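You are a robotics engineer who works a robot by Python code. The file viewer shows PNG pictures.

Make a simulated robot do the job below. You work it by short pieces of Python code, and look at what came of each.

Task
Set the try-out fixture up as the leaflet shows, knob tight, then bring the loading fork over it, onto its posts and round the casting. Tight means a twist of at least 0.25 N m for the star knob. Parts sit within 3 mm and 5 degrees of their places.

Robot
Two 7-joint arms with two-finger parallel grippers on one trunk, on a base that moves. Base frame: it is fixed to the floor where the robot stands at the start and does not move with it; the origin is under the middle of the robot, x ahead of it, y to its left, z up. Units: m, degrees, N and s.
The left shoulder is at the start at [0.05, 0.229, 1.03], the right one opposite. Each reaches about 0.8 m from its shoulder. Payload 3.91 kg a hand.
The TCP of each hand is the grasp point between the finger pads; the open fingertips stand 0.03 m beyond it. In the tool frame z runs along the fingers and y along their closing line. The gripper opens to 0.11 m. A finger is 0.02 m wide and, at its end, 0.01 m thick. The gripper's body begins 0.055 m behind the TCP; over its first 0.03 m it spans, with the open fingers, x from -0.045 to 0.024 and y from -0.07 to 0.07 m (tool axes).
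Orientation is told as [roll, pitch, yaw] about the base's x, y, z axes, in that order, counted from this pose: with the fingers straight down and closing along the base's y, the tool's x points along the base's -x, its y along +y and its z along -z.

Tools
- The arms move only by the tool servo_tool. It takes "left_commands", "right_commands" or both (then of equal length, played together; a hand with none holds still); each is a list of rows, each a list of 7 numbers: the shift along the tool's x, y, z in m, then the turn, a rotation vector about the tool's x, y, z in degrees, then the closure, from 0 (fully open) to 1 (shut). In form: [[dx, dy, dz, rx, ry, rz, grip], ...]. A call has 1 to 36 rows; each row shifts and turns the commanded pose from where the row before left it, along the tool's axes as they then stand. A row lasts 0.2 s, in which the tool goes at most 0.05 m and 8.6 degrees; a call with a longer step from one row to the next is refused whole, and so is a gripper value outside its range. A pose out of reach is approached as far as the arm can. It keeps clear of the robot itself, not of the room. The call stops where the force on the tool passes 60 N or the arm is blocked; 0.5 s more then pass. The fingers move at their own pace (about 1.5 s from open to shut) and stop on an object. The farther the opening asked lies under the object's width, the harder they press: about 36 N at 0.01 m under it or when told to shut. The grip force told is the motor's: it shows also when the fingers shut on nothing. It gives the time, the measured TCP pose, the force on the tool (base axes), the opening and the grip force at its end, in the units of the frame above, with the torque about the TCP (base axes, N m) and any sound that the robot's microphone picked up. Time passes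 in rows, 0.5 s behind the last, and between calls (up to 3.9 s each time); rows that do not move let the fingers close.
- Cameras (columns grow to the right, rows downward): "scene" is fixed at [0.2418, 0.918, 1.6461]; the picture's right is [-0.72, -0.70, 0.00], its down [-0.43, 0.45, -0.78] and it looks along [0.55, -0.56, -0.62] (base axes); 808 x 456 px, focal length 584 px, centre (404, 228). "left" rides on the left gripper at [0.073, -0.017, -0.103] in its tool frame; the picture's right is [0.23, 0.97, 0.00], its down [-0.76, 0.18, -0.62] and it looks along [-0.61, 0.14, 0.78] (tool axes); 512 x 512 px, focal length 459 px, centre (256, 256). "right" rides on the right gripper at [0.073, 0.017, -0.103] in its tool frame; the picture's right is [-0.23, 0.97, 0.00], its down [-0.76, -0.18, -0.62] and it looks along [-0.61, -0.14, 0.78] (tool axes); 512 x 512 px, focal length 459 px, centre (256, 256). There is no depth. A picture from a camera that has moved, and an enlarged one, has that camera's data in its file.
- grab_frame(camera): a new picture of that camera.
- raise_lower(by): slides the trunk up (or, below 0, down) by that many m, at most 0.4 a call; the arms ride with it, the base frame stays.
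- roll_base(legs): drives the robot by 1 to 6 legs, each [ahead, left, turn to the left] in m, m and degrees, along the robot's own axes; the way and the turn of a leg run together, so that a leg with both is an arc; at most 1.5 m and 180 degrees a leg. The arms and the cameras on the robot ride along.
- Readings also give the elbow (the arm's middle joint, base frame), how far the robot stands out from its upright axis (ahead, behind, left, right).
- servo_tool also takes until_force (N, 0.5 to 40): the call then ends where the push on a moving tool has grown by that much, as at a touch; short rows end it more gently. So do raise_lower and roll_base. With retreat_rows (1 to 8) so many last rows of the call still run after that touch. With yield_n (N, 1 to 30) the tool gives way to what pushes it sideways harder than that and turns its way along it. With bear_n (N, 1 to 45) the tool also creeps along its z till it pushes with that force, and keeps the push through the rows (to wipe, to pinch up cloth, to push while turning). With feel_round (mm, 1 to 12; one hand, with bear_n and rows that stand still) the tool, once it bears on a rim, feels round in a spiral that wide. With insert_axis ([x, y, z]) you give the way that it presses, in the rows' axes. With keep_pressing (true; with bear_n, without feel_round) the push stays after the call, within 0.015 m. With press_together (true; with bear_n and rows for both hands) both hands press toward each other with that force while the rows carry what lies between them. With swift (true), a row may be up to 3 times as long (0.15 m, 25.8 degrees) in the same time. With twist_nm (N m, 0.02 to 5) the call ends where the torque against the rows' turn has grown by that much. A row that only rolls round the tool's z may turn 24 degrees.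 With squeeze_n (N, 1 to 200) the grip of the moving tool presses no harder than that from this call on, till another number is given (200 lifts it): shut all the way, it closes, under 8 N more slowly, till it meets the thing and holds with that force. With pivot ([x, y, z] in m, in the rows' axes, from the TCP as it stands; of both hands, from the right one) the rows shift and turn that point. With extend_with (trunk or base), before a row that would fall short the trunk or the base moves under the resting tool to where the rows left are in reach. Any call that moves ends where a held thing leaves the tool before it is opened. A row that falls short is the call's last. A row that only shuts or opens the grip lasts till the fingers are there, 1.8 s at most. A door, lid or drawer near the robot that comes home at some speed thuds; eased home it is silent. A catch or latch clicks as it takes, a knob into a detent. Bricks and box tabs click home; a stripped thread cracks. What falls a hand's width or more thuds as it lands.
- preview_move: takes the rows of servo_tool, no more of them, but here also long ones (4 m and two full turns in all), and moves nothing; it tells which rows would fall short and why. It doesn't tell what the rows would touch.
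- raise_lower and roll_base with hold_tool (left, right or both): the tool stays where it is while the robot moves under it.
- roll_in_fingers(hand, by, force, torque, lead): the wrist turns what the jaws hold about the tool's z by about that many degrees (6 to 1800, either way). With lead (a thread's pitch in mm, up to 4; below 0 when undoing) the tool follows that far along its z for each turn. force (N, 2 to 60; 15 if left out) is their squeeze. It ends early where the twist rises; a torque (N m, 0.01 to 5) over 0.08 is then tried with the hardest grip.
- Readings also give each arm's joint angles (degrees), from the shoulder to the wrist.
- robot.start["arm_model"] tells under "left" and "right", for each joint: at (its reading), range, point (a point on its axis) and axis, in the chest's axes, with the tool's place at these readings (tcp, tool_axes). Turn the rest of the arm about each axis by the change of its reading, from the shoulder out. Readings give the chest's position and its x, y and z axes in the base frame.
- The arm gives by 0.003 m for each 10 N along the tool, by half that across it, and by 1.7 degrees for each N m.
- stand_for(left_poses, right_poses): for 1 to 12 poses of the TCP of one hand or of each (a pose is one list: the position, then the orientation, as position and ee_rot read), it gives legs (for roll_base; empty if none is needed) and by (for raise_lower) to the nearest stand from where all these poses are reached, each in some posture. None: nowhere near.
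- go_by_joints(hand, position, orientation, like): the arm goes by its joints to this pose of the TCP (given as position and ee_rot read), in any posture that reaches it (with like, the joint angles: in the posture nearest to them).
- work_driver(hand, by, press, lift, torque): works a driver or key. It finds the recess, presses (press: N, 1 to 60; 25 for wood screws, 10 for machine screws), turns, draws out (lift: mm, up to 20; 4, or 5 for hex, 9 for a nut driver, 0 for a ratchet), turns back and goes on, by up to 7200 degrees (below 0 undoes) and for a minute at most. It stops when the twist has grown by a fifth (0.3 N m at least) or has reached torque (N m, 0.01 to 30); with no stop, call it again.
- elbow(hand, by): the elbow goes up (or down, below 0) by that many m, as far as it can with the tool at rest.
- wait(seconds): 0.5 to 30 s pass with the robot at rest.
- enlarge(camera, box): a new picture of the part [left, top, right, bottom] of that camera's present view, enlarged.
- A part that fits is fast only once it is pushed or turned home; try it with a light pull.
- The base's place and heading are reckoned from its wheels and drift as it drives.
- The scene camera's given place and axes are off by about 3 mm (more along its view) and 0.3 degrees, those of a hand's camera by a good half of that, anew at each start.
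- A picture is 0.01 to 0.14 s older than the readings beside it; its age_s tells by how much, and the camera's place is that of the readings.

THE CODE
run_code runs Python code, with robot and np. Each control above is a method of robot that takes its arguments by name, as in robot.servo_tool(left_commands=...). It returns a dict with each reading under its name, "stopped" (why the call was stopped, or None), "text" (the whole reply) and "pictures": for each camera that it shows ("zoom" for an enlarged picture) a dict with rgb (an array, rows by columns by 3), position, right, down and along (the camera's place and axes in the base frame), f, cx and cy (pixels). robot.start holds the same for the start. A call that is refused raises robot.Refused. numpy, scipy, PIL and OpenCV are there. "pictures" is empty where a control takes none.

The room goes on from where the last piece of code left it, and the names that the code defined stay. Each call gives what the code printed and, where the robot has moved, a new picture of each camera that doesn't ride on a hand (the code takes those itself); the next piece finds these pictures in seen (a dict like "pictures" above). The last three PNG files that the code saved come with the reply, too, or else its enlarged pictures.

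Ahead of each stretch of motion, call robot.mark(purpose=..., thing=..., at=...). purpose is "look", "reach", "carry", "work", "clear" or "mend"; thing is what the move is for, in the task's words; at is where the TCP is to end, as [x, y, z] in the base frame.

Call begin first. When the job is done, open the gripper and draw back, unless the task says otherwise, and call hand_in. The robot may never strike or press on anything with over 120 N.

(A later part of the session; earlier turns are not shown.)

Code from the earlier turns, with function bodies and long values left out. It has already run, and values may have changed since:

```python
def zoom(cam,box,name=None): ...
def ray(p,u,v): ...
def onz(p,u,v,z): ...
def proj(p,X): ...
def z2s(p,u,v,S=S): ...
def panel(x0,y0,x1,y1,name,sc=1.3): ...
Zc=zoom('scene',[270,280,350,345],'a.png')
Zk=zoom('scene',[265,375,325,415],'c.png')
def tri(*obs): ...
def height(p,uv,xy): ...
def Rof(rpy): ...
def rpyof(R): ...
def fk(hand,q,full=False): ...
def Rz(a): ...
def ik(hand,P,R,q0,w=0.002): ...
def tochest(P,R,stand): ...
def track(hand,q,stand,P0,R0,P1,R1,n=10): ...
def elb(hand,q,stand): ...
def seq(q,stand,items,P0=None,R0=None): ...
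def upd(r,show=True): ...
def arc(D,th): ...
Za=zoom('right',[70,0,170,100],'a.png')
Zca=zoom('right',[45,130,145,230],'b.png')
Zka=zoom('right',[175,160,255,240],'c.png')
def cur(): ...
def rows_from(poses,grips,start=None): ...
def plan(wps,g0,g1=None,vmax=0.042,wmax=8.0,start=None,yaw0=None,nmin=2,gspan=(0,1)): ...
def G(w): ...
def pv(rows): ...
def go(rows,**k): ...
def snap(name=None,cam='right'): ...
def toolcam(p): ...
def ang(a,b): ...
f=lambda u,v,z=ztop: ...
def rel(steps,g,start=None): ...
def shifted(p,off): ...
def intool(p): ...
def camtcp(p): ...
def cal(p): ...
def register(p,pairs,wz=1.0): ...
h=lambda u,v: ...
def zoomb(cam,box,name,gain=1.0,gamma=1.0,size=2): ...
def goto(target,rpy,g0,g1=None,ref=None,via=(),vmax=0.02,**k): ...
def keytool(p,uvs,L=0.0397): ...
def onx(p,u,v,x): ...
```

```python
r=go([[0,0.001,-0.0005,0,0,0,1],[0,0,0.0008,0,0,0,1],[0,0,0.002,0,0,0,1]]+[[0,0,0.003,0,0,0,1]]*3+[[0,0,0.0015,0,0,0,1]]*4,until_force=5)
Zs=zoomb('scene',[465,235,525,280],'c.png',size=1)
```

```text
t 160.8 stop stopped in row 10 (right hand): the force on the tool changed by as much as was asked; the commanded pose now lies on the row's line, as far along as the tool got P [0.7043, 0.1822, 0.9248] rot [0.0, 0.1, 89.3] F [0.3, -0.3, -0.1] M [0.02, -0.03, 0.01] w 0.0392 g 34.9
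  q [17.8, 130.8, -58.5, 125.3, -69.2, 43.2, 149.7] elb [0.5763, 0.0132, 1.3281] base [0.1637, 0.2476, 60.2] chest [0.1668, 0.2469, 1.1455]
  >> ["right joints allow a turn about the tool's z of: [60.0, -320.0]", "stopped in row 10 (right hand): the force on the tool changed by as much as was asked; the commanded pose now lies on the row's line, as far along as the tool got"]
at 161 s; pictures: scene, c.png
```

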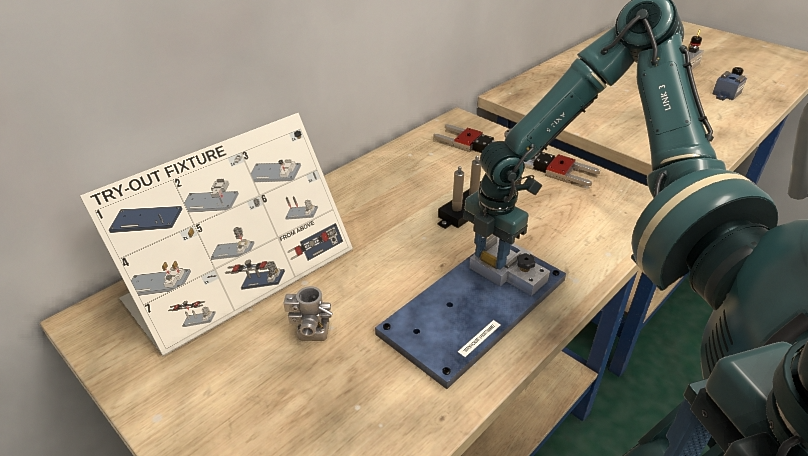

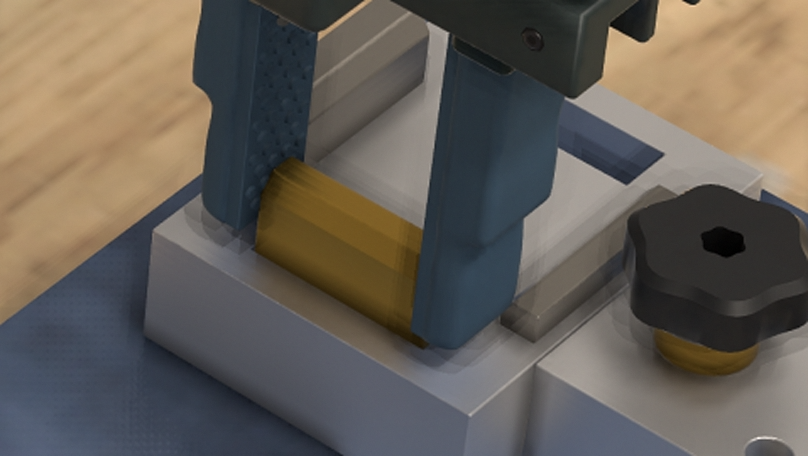

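```python
robot.mark(purpose='clear',thing='first brass key of the try-out fixture',at=[0.704,0.182,0.96])
r=go([[0,0,0,0,0,0,G(0.046)]])
robot.mark(purpose='reach',thing='second brass key of the try-out fixture',at=[0.880,-0.0656,0.906])
P,R=cur()
rows=plan([([P[0],P[1]+0.001,0.955],[0,0,89.3]),([0.745,0.07,0.985],[0,0,89.3]),([0.82,-0.05,0.975],[0,0,89.3]),([0.872,-0.068,0.95],[0,0,89.3]),([0.8795,-0.0665,0.928],[0,0,89.3])],G(0.046),G(0.054),vmax=0.036,gspan=(0.35,0.8))
t=pv(rows)
if 'every row' in t:
    r=go(rows)
    Y7=snap('a.png');print(camtcp(Y7)[0])
    ZY9=zoomb('right',[160,90,360,290],'b.png',gamma=0.7)
    Zs=zoomb('scene',[440,100,560,220],'c.png',size=1)
```

```text
t 161.3 stop None P [0.7042, 0.1822, 0.9248] rot [0.0, 0.2, 89.3] F [-0.4, -0.5, 0.3] M [0.0, -0.01, -0.02] w 0.0461 g 0.0
  q [17.8, 130.8, -58.5, 125.4, -69.2, 43.1, 149.7] elb [0.5763, 0.0132, 1.3281] base [0.1637, 0.2476, 60.2] chest [0.1668, 0.2468, 1.1455]
  >> ["right joints allow a turn about the tool's z of: [60.0, -320.0]"]
13 every row is in reach
t 164.4 stop None P [0.8804, -0.0649, 0.9294] rot [0.0, -0.1, 89.4] F [0.0, 0.4, 0.4] M [0.03, 0.0, -0.01] w 0.0544 g 0.1
  q [43.9, 115.4, -88.5, 60.4, -50.6, 66.5, 87.6] elb [0.5978, -0.0351, 1.2292] base [0.1637, 0.2476, 60.2] chest [0.1667, 0.2457, 1.1447]
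  >> ["right joints allow a turn about the tool's z of: [90.0, -260.0]"]
[ 0.8799 -0.0646  0.9288]
at 164 s; pictures: scene, a.png, b.png, c.png
```

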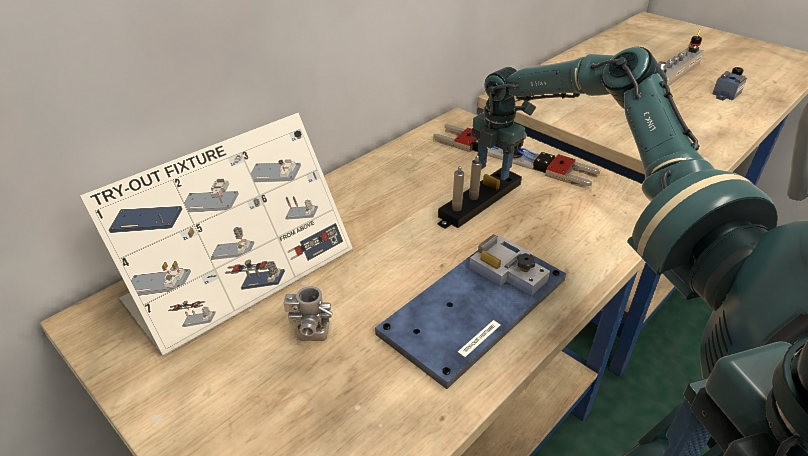

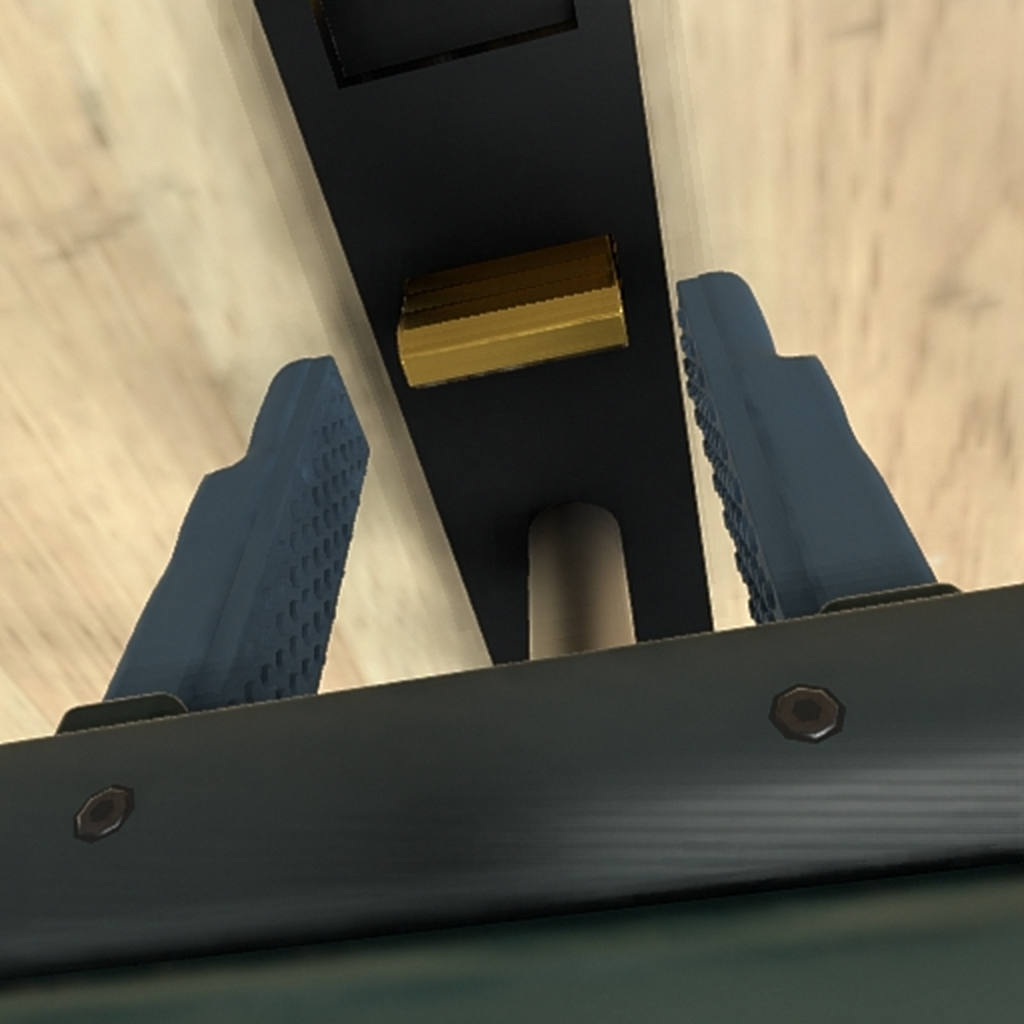

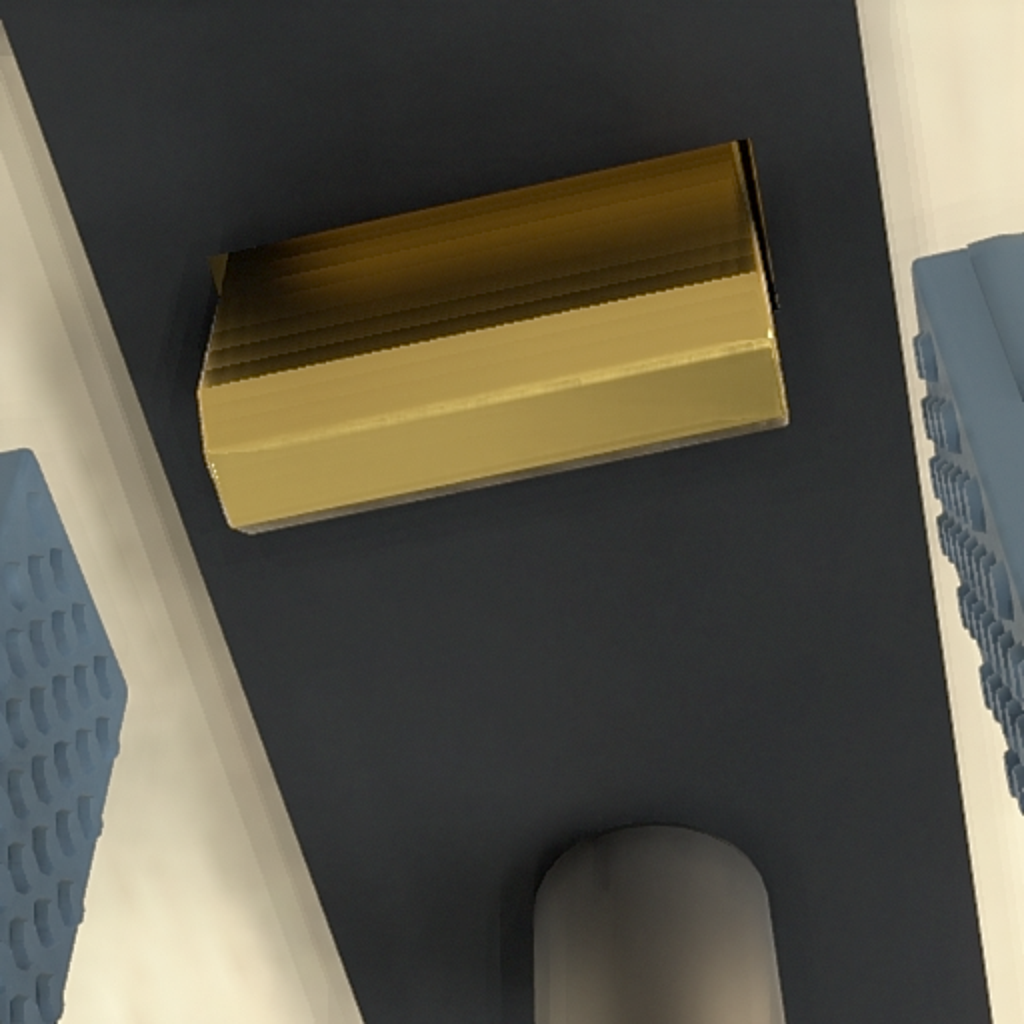

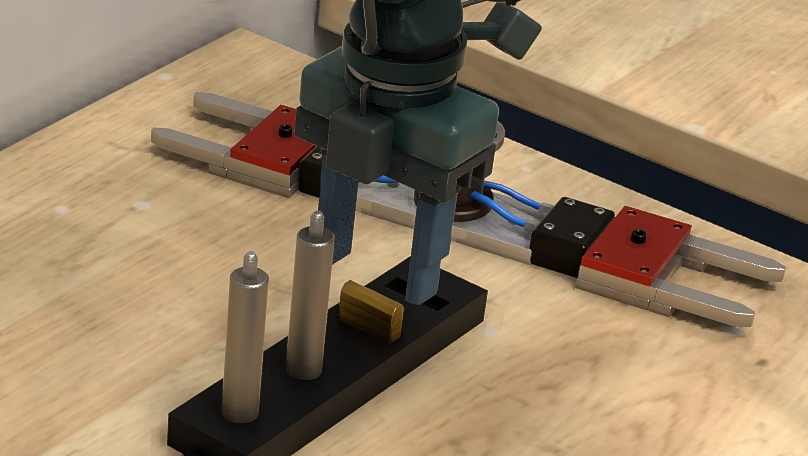

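```python
uv=[(206,456),(775,341),(788,414),(231,526)]
kt=keytool(ZY9,uv);print(kt,np.mean([onz(intool(ZY9),*a,0.9291-0.888) for a in uv],0))
print('post near edge',onz(cal(ZY9),652,825,0.864))
k=(kt[0]+np.mean([onz(intool(ZY9),*a,0.9291-0.888) for a in uv],0))/2
d=k-np.array([-0.0035,0,0.0185]);print(d)
r=go([[d[0]*0.6,d[1]*0.6,d[2]*0.35,0,0,0,G(0.053)],[d[0]*0.4,d[1]*0.4,d[2]*0.45,0,0,0,G(0.05)],[0,0,d[2]*0.2,0,0,0,G(0.048)]])
Y8=snap();ZY10=zoomb('right',[160,90,360,290],'b.png',gamma=0.7)
```

```text
(array([0.0041, 0.0009, 0.0299]), np.float64(90.4742774857833), np.float64(90.26229737179037)) [-0.0018 -0.0005  0.0411]
post near edge [ 0.879  -0.0079  0.864 ]
[0.0046 0.0002 0.017 ]
t 165.4 stop None P [0.88, -0.0688, 0.9113] rot [0.0, 0.0, 89.4] F [-0.3, 0.8, 0.5] M [-0.01, 0.0, -0.02] w 0.048 g 0.0
  q [45.0, 113.7, -92.0, 59.2, -49.2, 64.4, 86.4] elb [0.6042, -0.0339, 1.2187] base [0.1637, 0.2476, 60.2] chest [0.1667, 0.2458, 1.1447]
  >> ["right joints allow a turn about the tool's z of: [90.0, -260.0]"]
at 165 s; pictures: scene, b.png
```

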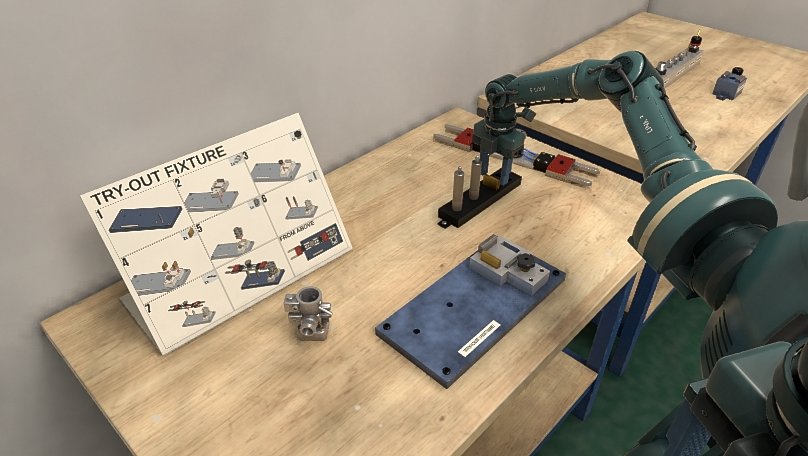

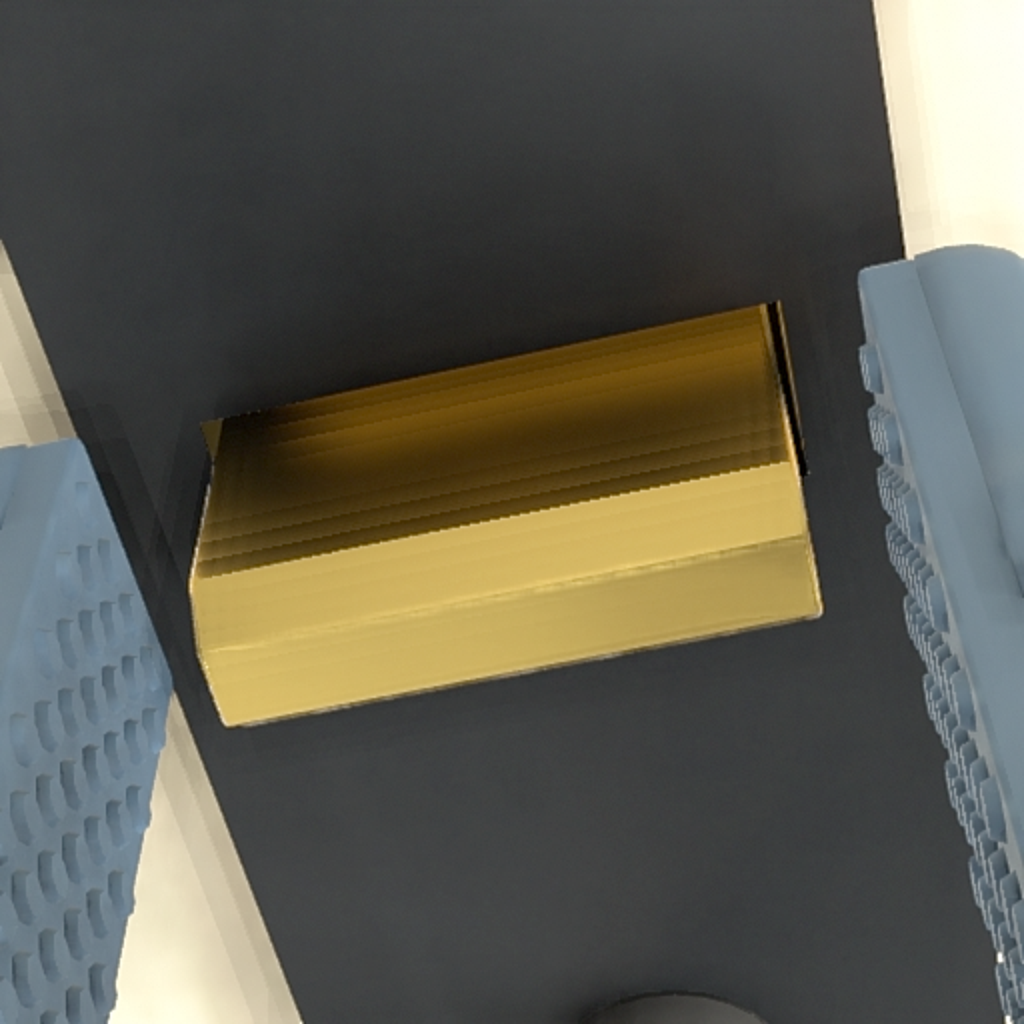

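```python
def keytool(p,uvs,L=0.0397):
    t=intool(p)
    for z in np.arange(0.005,0.09,0.0001):
        A=np.array([onz(t,*uv,z) for uv in uvs])
        if (np.linalg.norm(A[0]-A[1])+np.linalg.norm(A[2]-A[3]))/2>=L: break
    return A.mean(0),ang(A[0],A[1]),ang(A[3],A[2])
uv=[(199,654),(808,534),(822,612),(226,726)]
kt=keytool(ZY10,uv);print(kt)
d=kt[0]-np.array([-0.0035,0,0.0188]);print(d)
assert np.abs(d).max()<0.007
r=go([[*d,0,0,0,G(0.046)],[0,0,0,0,0,0,G(0.043)],[0,0,0,0,0,0,1]])
Y9=snap();ZY11=zoomb('right',[160,90,360,290],'b.png',gamma=0.7)
```

```text
(array([-0.0063, -0.0007,  0.0229]), np.float64(90.04673473166595), np.float64(90.10799906839517))
[-0.0028 -0.0007  0.0041]
t 166.8 stop None P [0.8806, -0.0674, 0.9081] rot [-0.3, -0.1, 89.2] F [0.6, 0.0, 1.7] M [-0.01, 0.03, 0.01] w 0.039 g 36.0
  q [45.0, 113.4, -92.4, 59.4, -49.0, 63.7, 86.6] elb [0.6073, -0.0359, 1.2184] base [0.1637, 0.2476, 60.2] chest [0.1665, 0.2458, 1.1447]
  >> ["right joints allow a turn about the tool's z of: [90.0, -260.0]"]
at 167 s; pictures: scene, b.png
```

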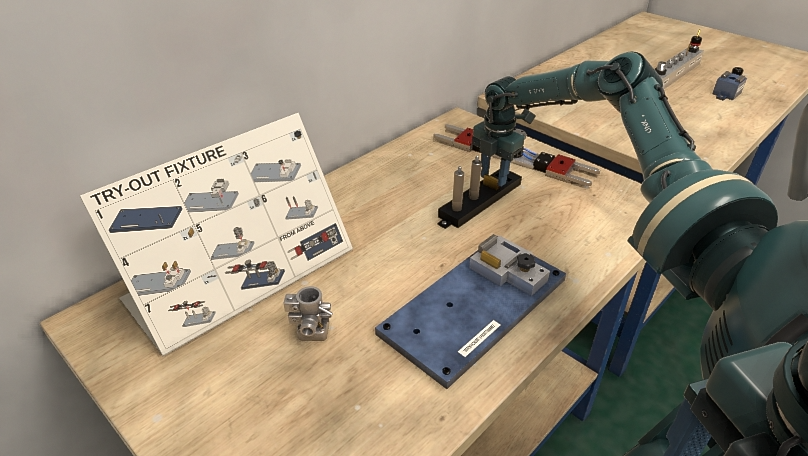

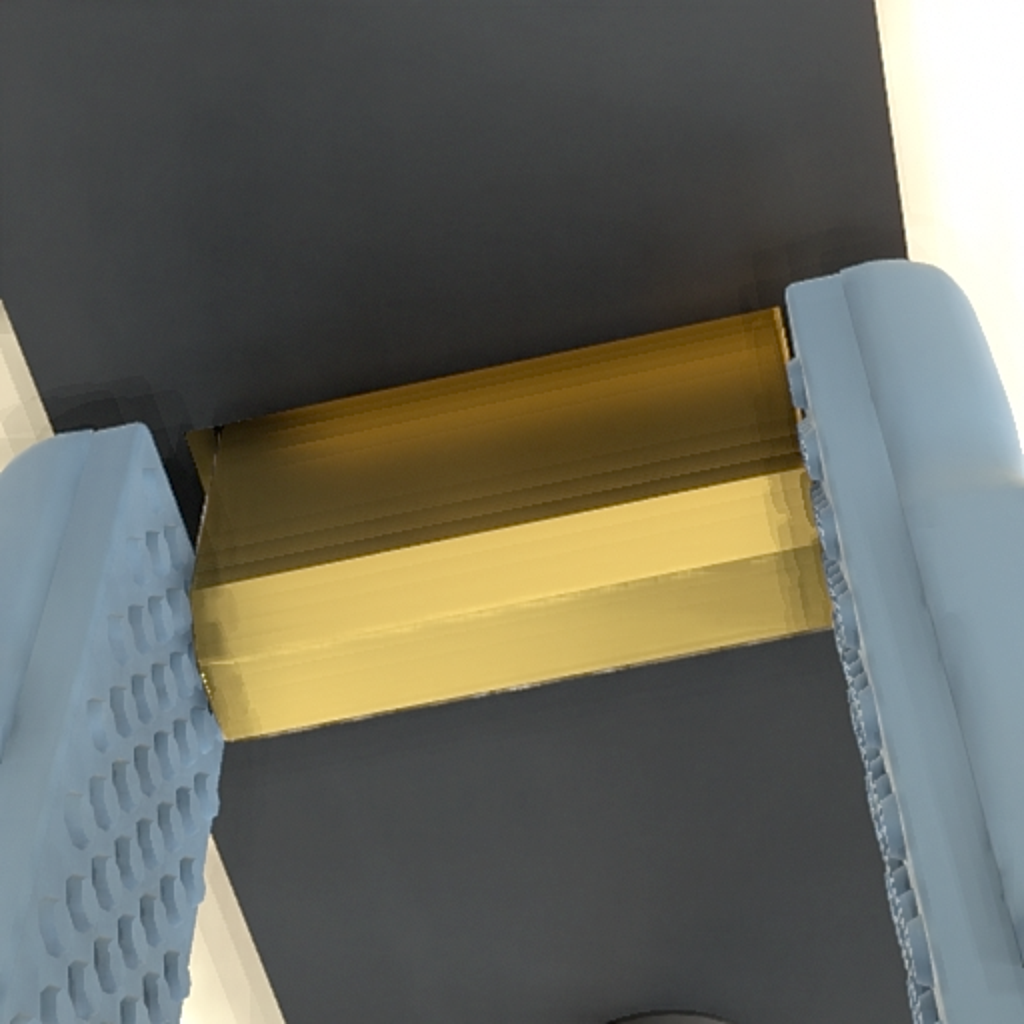

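```python
robot.mark(purpose='carry',thing='second brass key of the try-out fixture',at=[0.7037,0.1093,0.925])
P,R=cur()
rows=plan([([P[0],P[1]-0.001,0.935],[0,0,89.3]),([0.83,-0.062,0.97],[0,0,89.3]),([0.75,0.03,0.985],[0,0,89.3]),([0.708,0.10,0.968],[0,0,89.3]),([0.7037,0.1093,0.947],[0,0,89.3])],1,vmax=0.034)
t=pv(rows)
if 'every row' in t:
    r=go(rows)
    Y10=snap('a.png');print(camtcp(Y10)[0])
    ZY12=zoomb('right',[160,90,360,290],'b.png',gamma=0.8)
    Zs=zoomb('scene',[480,222,540,267],'c.png',size=1)
```

```text
12 every row is in reach
t 169.6 stop None P [0.7033, 0.1086, 0.9455] rot [0.5, 0.0, 89.3] F [-0.3, 0.1, -0.9] M [-0.02, 0.02, 0.0] w 0.039 g 35.5
  q [28.3, 139.0, -73.4, 123.9, -62.3, 44.5, 130.9] elb [0.5318, -0.0174, 1.3416] base [0.1637, 0.2476, 60.2] chest [0.1679, 0.2465, 1.1462]
  >> ["right joints allow a turn about the tool's z of: [70.0, -310.0]"]
[0.7018 0.1091 0.9435]
at 170 s; pictures: scene, a.png, b.png, c.png
```

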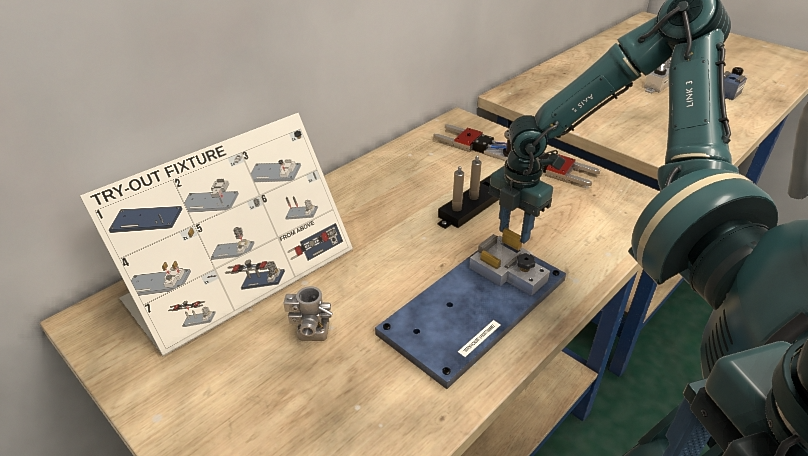

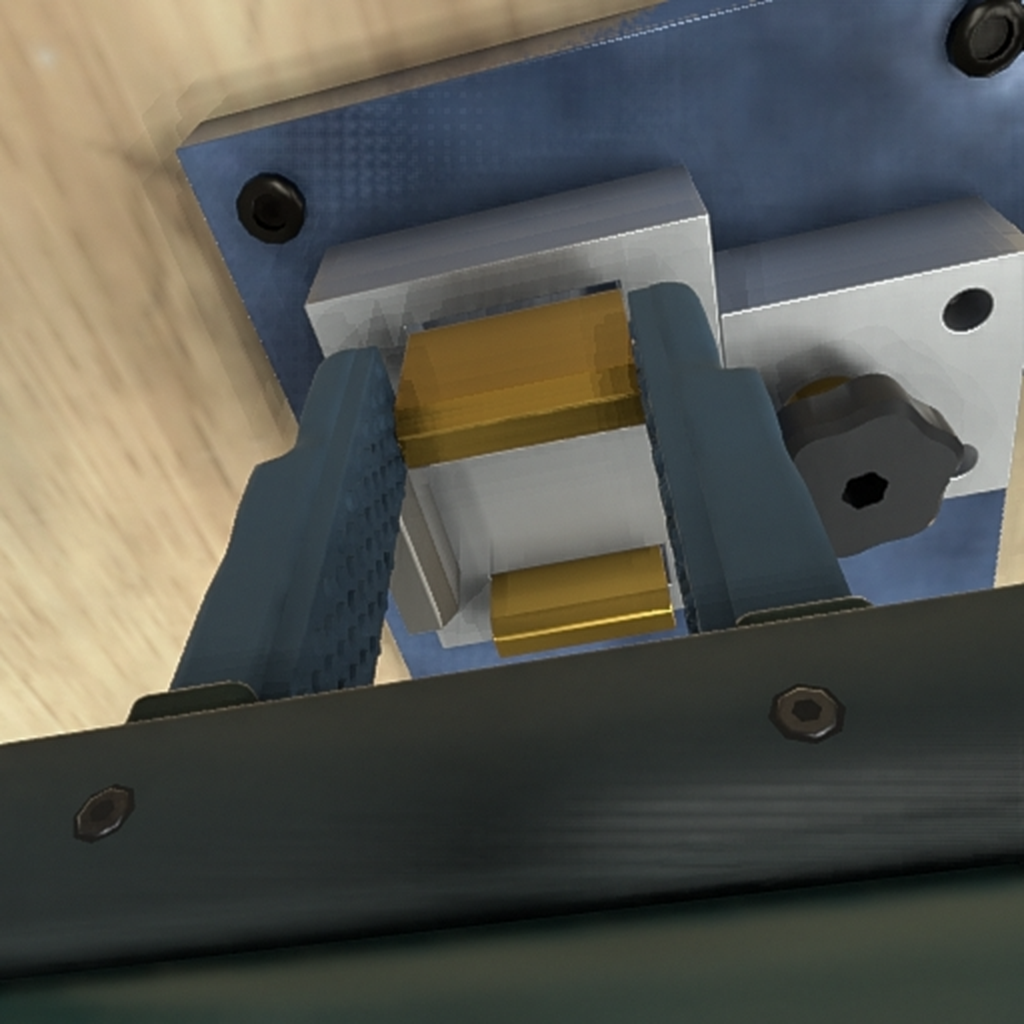

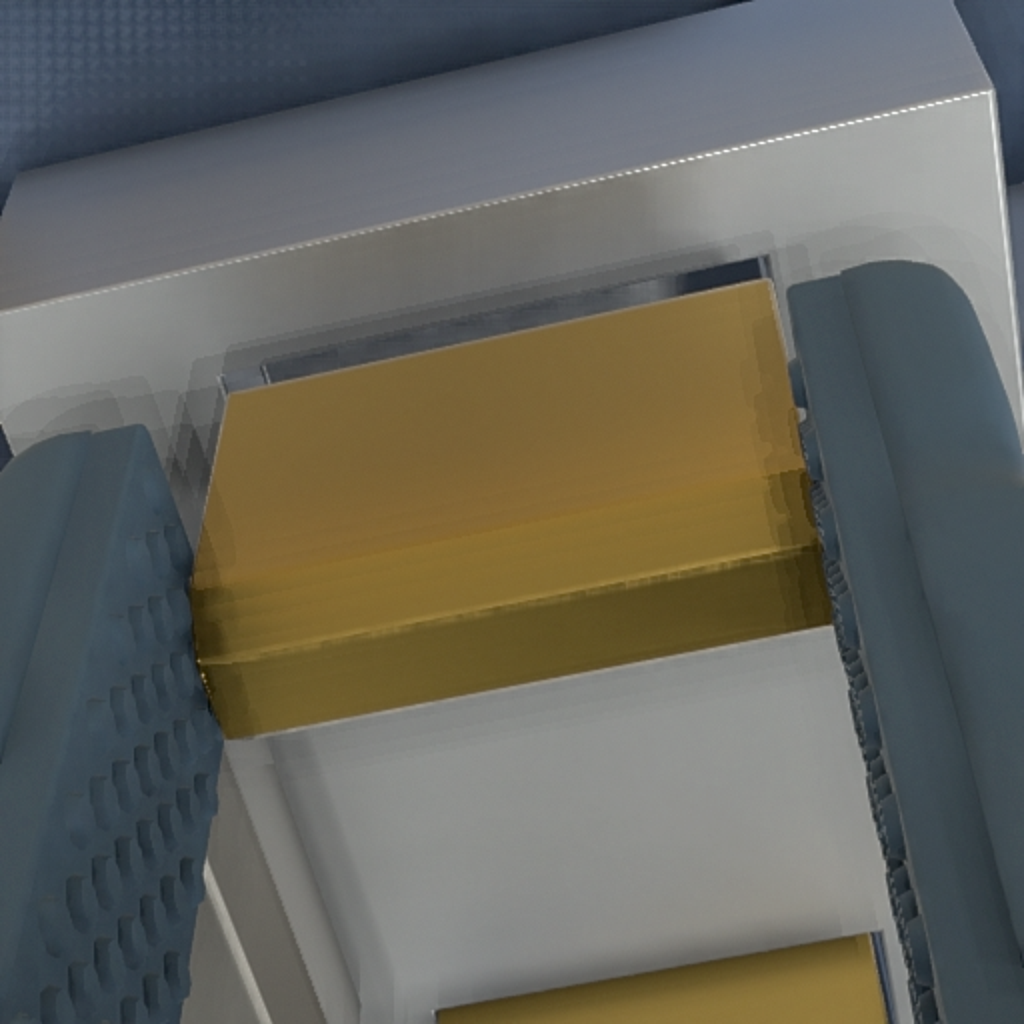

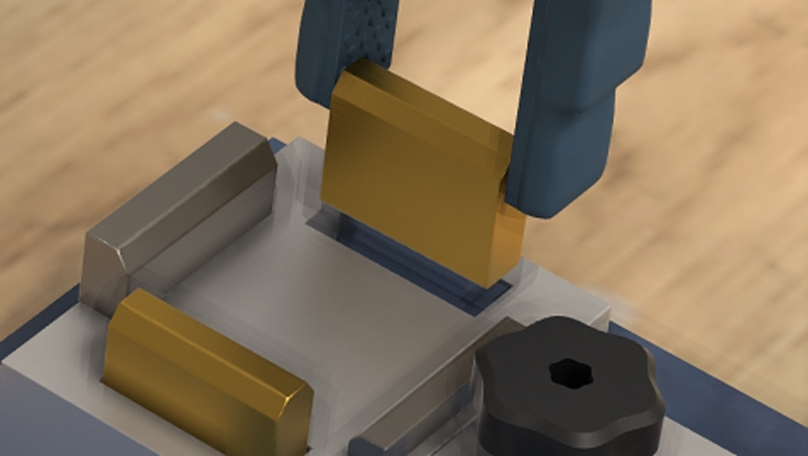

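```python
Rc=camtcp(Y10)[1];t=intool(ZY12)
kb=np.array([onz(t,*uv,0.0505) for uv in [(229,393),(769,279)]]);print(kb,np.linalg.norm(kb[0]-kb[1]))
for hh in [0.005,0.006,0.007,0.008]:
    s=np.array([onz(t,*uv,0.0505+hh) for uv in [(219,376),(769,256)]])
    dh=Rc@(s.mean(0)-kb.mean(0))   # slot near edge - key near edge (base axes)
    k2=np.array([onz(Zs,*uv,0.8862+hh) for uv in [(321,203),(486,289)]]);s2=np.array([onz(Zs,*uv,0.8862) for uv in [(305,222),(476,317)]])
    ds=s2.mean(0)-k2.mean(0)
    print(hh,'hand move',dh[:2]+[0,0.0007],'scene move',ds[:2]-[0,0.0007],'len',np.linalg.norm(s[0]-s[1]),np.linalg.norm(k2[0]-k2[1]),np.linalg.norm(s2[0]-s2[1]))
```

```text
[[ 0.001  -0.0197  0.0505]
 [ 0.0009  0.02    0.0505]] 0.039656183147050196
0.005 hand move [0.0005 0.0015] scene move [0.0007 0.0017] len 0.04152962982283748 0.038973036174711394 0.04146365099659766
0.006 hand move [0.0007 0.0019] scene move [0.0013 0.0007] len 0.041790057958086456 0.03892140942126759 0.04146365099659766
0.007 hand move [0.0008 0.0024] scene move [ 0.002  -0.0004] len 0.042050486093335435 0.03886978266782378 0.04146365099659766
0.008 hand move [0.0009 0.0029] scene move [ 0.0026 -0.0014] len 0.04231091422858442 0.038818155914379975 0.04146365099659766
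at 170 s; pictures: none, as the robot has not moved
```

```python
steps=[(0.0006,0.0015,-0.0005),(0,0,-0.001),(0,0,-0.0015),(0,0,-0.002)]+[(0,0,-0.003)]*3+[(0,0,-0.0015)]*5
r=go(rel(steps,1),until_force=5)
Zs=zoomb('scene',[480,222,540,267],'c.png',size=1)
ZY13=zoomb('right',[160,90,360,290],'b.png',gamma=0.8)
```

```text
t 171.4 stop stopped in row 6 (right hand): the force on the tool changed by as much as was asked; the commanded pose now lies on the row's line, as far along as the tool got P [0.7043, 0.1108, 0.9392] rot [0.5, 0.0, 89.3] F [-0.8, 0.3, -1.3] M [0.01, 0.04, -0.01] w 0.039 g 35.7
  q [28.6, 138.0, -73.7, 123.7, -63.5, 44.4, 131.9] elb [0.535, -0.0188, 1.3388] base [0.1637, 0.2477, 60.2] chest [0.1659, 0.2466, 1.1444]
  >> ["right joints allow a turn about the tool's z of: [70.0, -310.0]", "stopped in row 6 (right hand): the force on the tool changed by as much as was asked; the commanded pose now lies on the row's line, as far along as the tool got"]
at 171 s; pictures: scene, c.png, b.png
```

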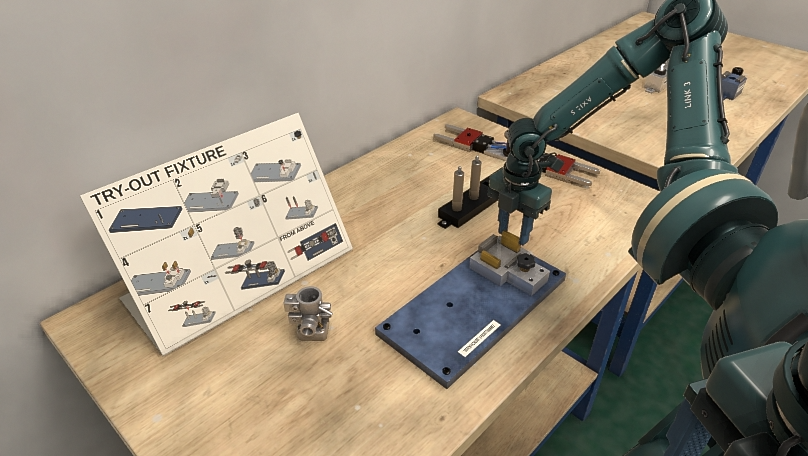

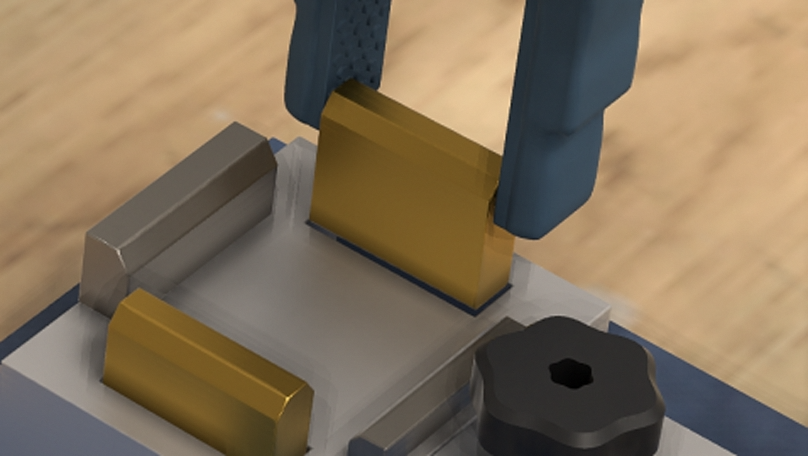

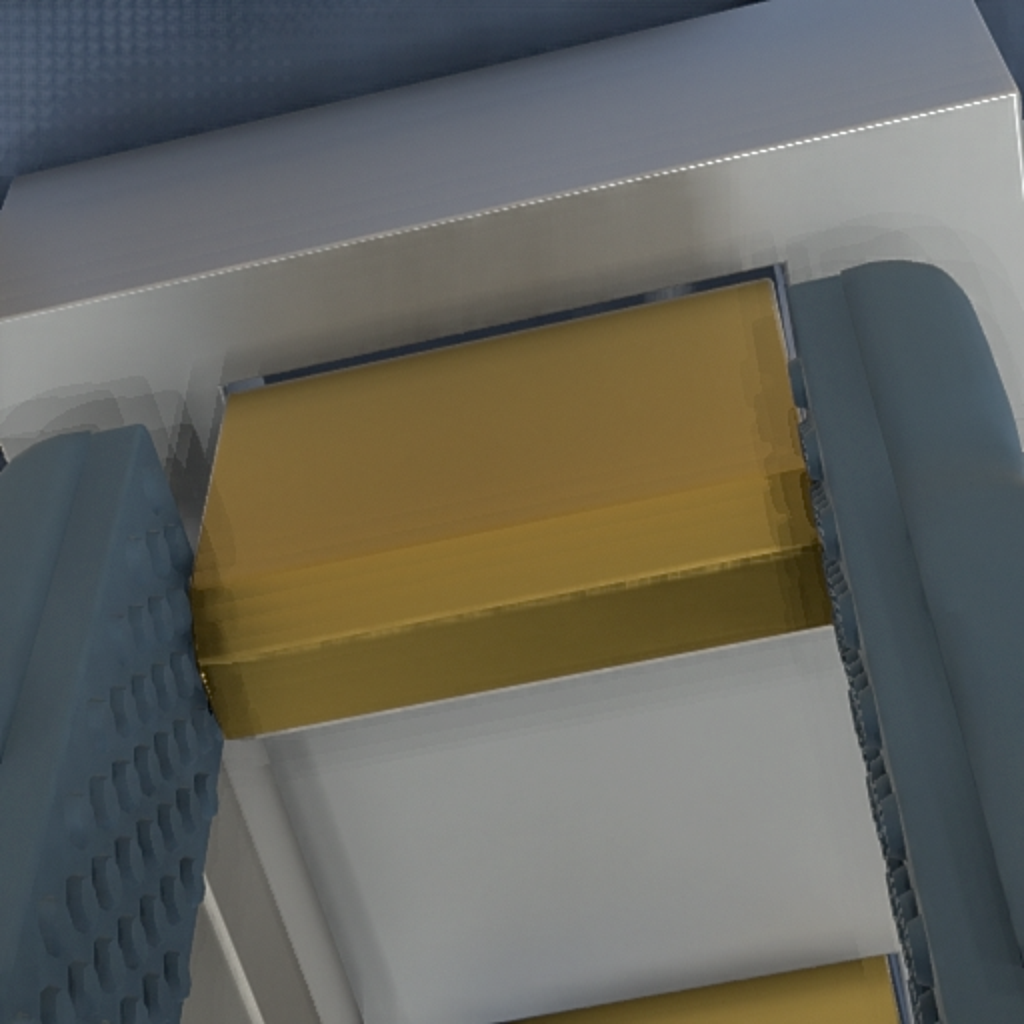

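```python
r=go([[0.0001,0.0006,-0.0003,0,0,0,1],[0,0,0.0008,0,0,0,1],[0,0,0.002,0,0,0,1]]+[[0,0,0.003,0,0,0,1]]*3+[[0,0,0.0015,0,0,0,1]]*4,until_force=5)
Zs=zoomb('scene',[480,222,540,267],'c.png',size=1)
ZY14=zoomb('right',[160,90,360,290],'b.png',gamma=0.8)
```

```text
t 172.8 stop stopped in row 5 (right hand): the force on the tool changed by as much as was asked; the commanded pose now lies on the row's line, as far along as the tool got P [0.7039, 0.1097, 0.9388] rot [0.5, 0.0, 89.3] F [1.8, 0.5, 0.1] M [0.0, 0.0, -0.05] w 0.039 g 36.0
  q [28.5, 138.1, -73.7, 123.9, -63.5, 44.2, 132.0] elb [0.5314, -0.0175, 1.3412] base [0.1637, 0.2477, 60.2] chest [0.1658, 0.2466, 1.1444]
  >> ["right joints allow a turn about the tool's z of: [70.0, -310.0]", "stopped in row 5 (right hand): the force on the tool changed by as much as was asked; the commanded pose now lies on the row's line, as far along as the tool got"]
at 173 s; pictures: scene, c.png, b.png
```

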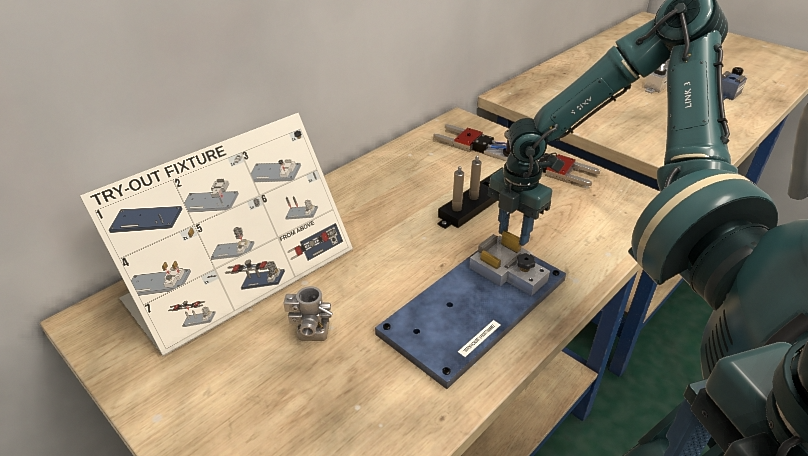

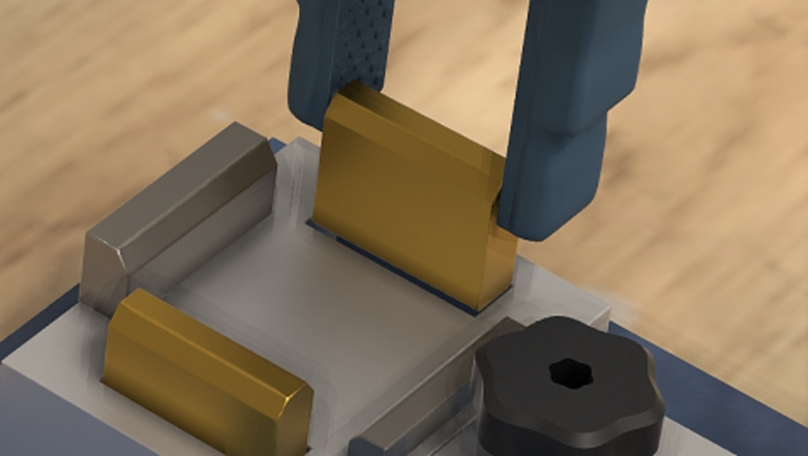

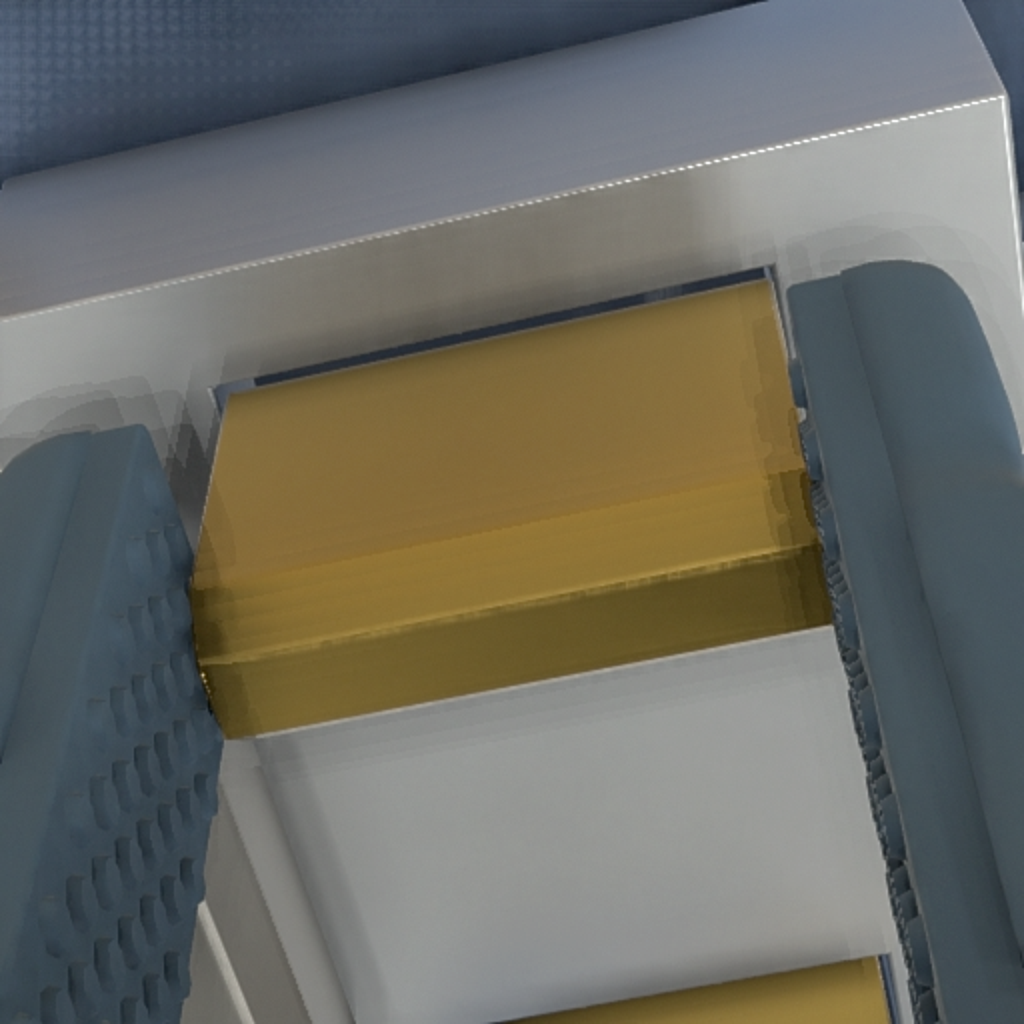

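```python
r=go([[0,0,0,0,0,0,1]]*5,bear_n=8,feel_round=1.5)
Zs=zoomb('scene',[480,222,540,267],'c.png',size=1)
ZY15=zoomb('right',[160,90,360,290],'b.png',gamma=0.8)
```

```text
t 176.7 stop stopped in row 5 (right hand): it sank and bears again, or is held from two sides; the commanded pose is now the measured one P [0.7032, 0.1106, 0.9255] rot [-0.1, 0.4, 89.3] F [-1.1, 0.2, -0.3] M [0.01, 0.0, 0.02] w 0.039 g 36.0
  q [26.4, 136.5, -74.4, 124.1, -65.8, 41.0, 134.2] elb [0.5424, -0.0142, 1.3381] base [0.1637, 0.2477, 60.2] chest [0.1658, 0.2465, 1.1443]
  >> ["right joints allow a turn about the tool's z of: [90.0, -310.0]", 'the right tool went since the first touch: [0.0001, 0.0006, -0.0136]', 'stopped in row 5 (right hand): it sank and bears again, or is held from two sides; the commanded pose is now the measured one']
at 177 s; pictures: scene, c.png, b.png
```

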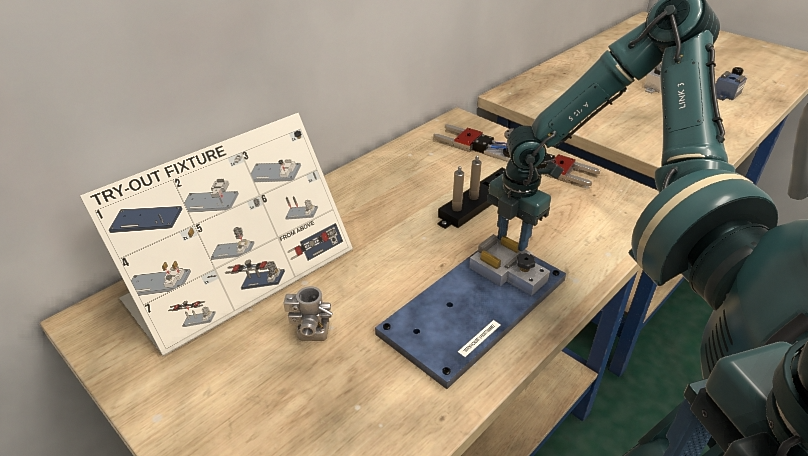

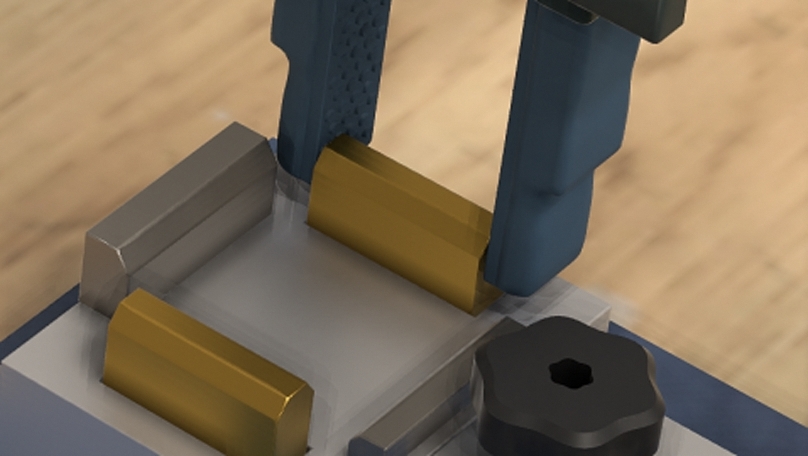

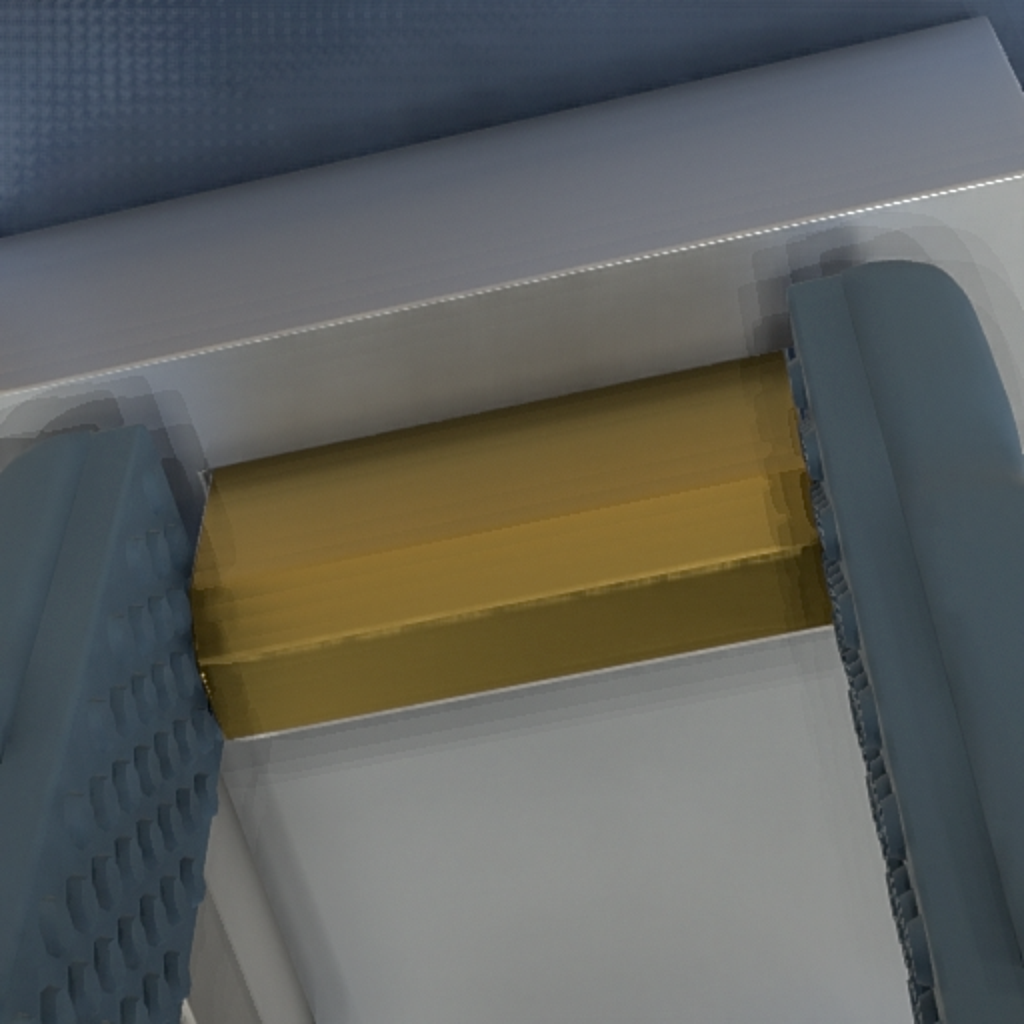

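```python
offA=np.mean([np.array([0.7704,0.447,0.8585])-onz(Za,214,440,0.859),np.array([0.7105,0.4021,0.8585])-onz(Za,268,98,0.859)],0);print(offA,np.array([0.7704,0.447,0.8585])-onz(Za,214,440,0.859),onz(Zk,404,191,0.8655)-onz(Zka,248,252,0.866))
Zca2=shifted(Zca,offA+[-0.002,0.002,0])
F={}
for k,(a,b) in dict(rim=((398,107),(207,350)),small=((484,162),(261,252)),gold=((487,328),(371,184)),b1=((547,186),(264,171)),spig=((387,360),(436,286)),scr=((488,337),(361,162)),sq1=((299,201),(306,410)),sq2=((294,283),(341,366))).items():
    F[k],res=tri((Zc,*a),(Zca2,*b));print(k,F[k],res)
z=F['rim'][2]
print('rim d',np.linalg.norm(onz(Zc,307,107,z)-onz(Zc,490,107,z)))
print('base edge scene',onz(Zc,345,425,0.839),onz(Zc,500,430,0.839),ang(onz(Zc,345,425,0.839),onz(Zc,500,430,0.839)))
print('base edge hand',onz(Zca2,240,60,0.839),onz(Zca2,395,97,0.839),ang(onz(Zca2,240,60,0.839),onz(Zca2,395,97,0.839)))
print('spigot dir',ang(F['rim'],F['spig']))
for uv in [(78,247),(100,203),(135,190)]: print(uv,[onz(Zca2,*uv,zz).round(4) for zz in (0.88,0.90)])
```

```text
[ 0.0059  0.0057 -0.0005] [ 0.0058  0.0061 -0.0005] [ 0.002   0.0069 -0.0005]
rim [0.8575 0.5181 0.9302] [0.46 0.46]
small [0.8354 0.5098 0.92  ] [0.17 0.17]
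gold [0.826  0.5218 0.8773] [0.18 0.18]
b1 [0.8265 0.4981 0.9091] [0.41 0.41]
spig [0.829  0.5495 0.885 ] [0.34 0.34]
scr [0.83   0.5186 0.8676] [0.51 0.51]
sq1 [0.861  0.5474 0.9161] [0.08 0.08]
sq2 [0.8626 0.5516 0.8888] [0.1 0.1]
rim d 0.0448785973275907
base edge scene [0.8554 0.5483 0.839 ] [0.8258 0.5218 0.839 ] -138.2517031695313
base edge hand [0.8504 0.4873 0.839 ] [0.8251 0.5168 0.839 ] 130.66815208628657
spigot dir 132.33905483483903
(78, 247) [array([0.8973, 0.4927, 0.88  ]), array([0.8831, 0.489 , 0.9   ])]
(100, 203) [array([0.8833, 0.4875, 0.88  ]), array([0.8697, 0.484 , 0.9   ])]
(135, 190) [array([0.8735, 0.4899, 0.88  ]), array([0.8602, 0.4863, 0.9   ])]
at 177 s; pictures: none, as the robot has not moved
```

```python
robot.mark(purpose='clear',thing='second brass key of the try-out fixture',at=[0.703,0.11,0.96])
r=go([[0,0,0,0,0,0,G(0.046)]])
robot.mark(purpose='reach',thing='casting',at=[0.855,0.504,0.944])
P,R=cur()
rows=plan([([P[0],P[1]-0.001,0.958],[0,0,89.3]),([0.72,0.17,1.0],[0,0,112]),([0.80,0.39,1.012],[0,0,182]),([0.857,0.506,0.985],[0,0,220.2])],G(0.046),G(0.07),vmax=0.036,gspan=(0.3,0.8),yaw0=89)
t=pv(rows)
if 'every row' in t:
    r=go(rows)
    C1=snap('a.png');print(camtcp(C1)[0])
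    Zs=zoomb('scene',[265,255,365,350],'c.png',size=1)
```

```text
t 177.2 stop None P [0.7035, 0.1108, 0.9244] rot [-0.1, 0.4, 89.3] F [-0.5, -0.2, -1.3] M [0.02, 0.0, 0.0] w 0.0463 g 0.1
  q [26.3, 136.4, -74.4, 124.1, -66.0, 40.8, 134.3] elb [0.5419, -0.0118, 1.3374] base [0.1637, 0.2476, 60.2] chest [0.1659, 0.2465, 1.1444]
  >> ["right joints allow a turn about the tool's z of: [90.0, -310.0]"]
19 every row is in reach
t 181.4 stop None P [0.8568, 0.5057, 0.9851] rot [-0.1, -0.3, -139.9] F [0.2, -0.9, 0.7] M [-0.03, 0.01, 0.02] w 0.069 g 0.2
  q [-65.6, 138.7, 36.3, 48.7, -51.0, 77.1, 14.1] elb [0.6729, 0.2773, 1.2287] base [0.1637, 0.2477, 60.2] chest [0.166, 0.2472, 1.1457]
  >> ["right joints allow a turn about the tool's z of: [160.0, -180.0]"]
[0.8554 0.5039 0.9841]
at 181 s; pictures: scene, a.png, c.png
```

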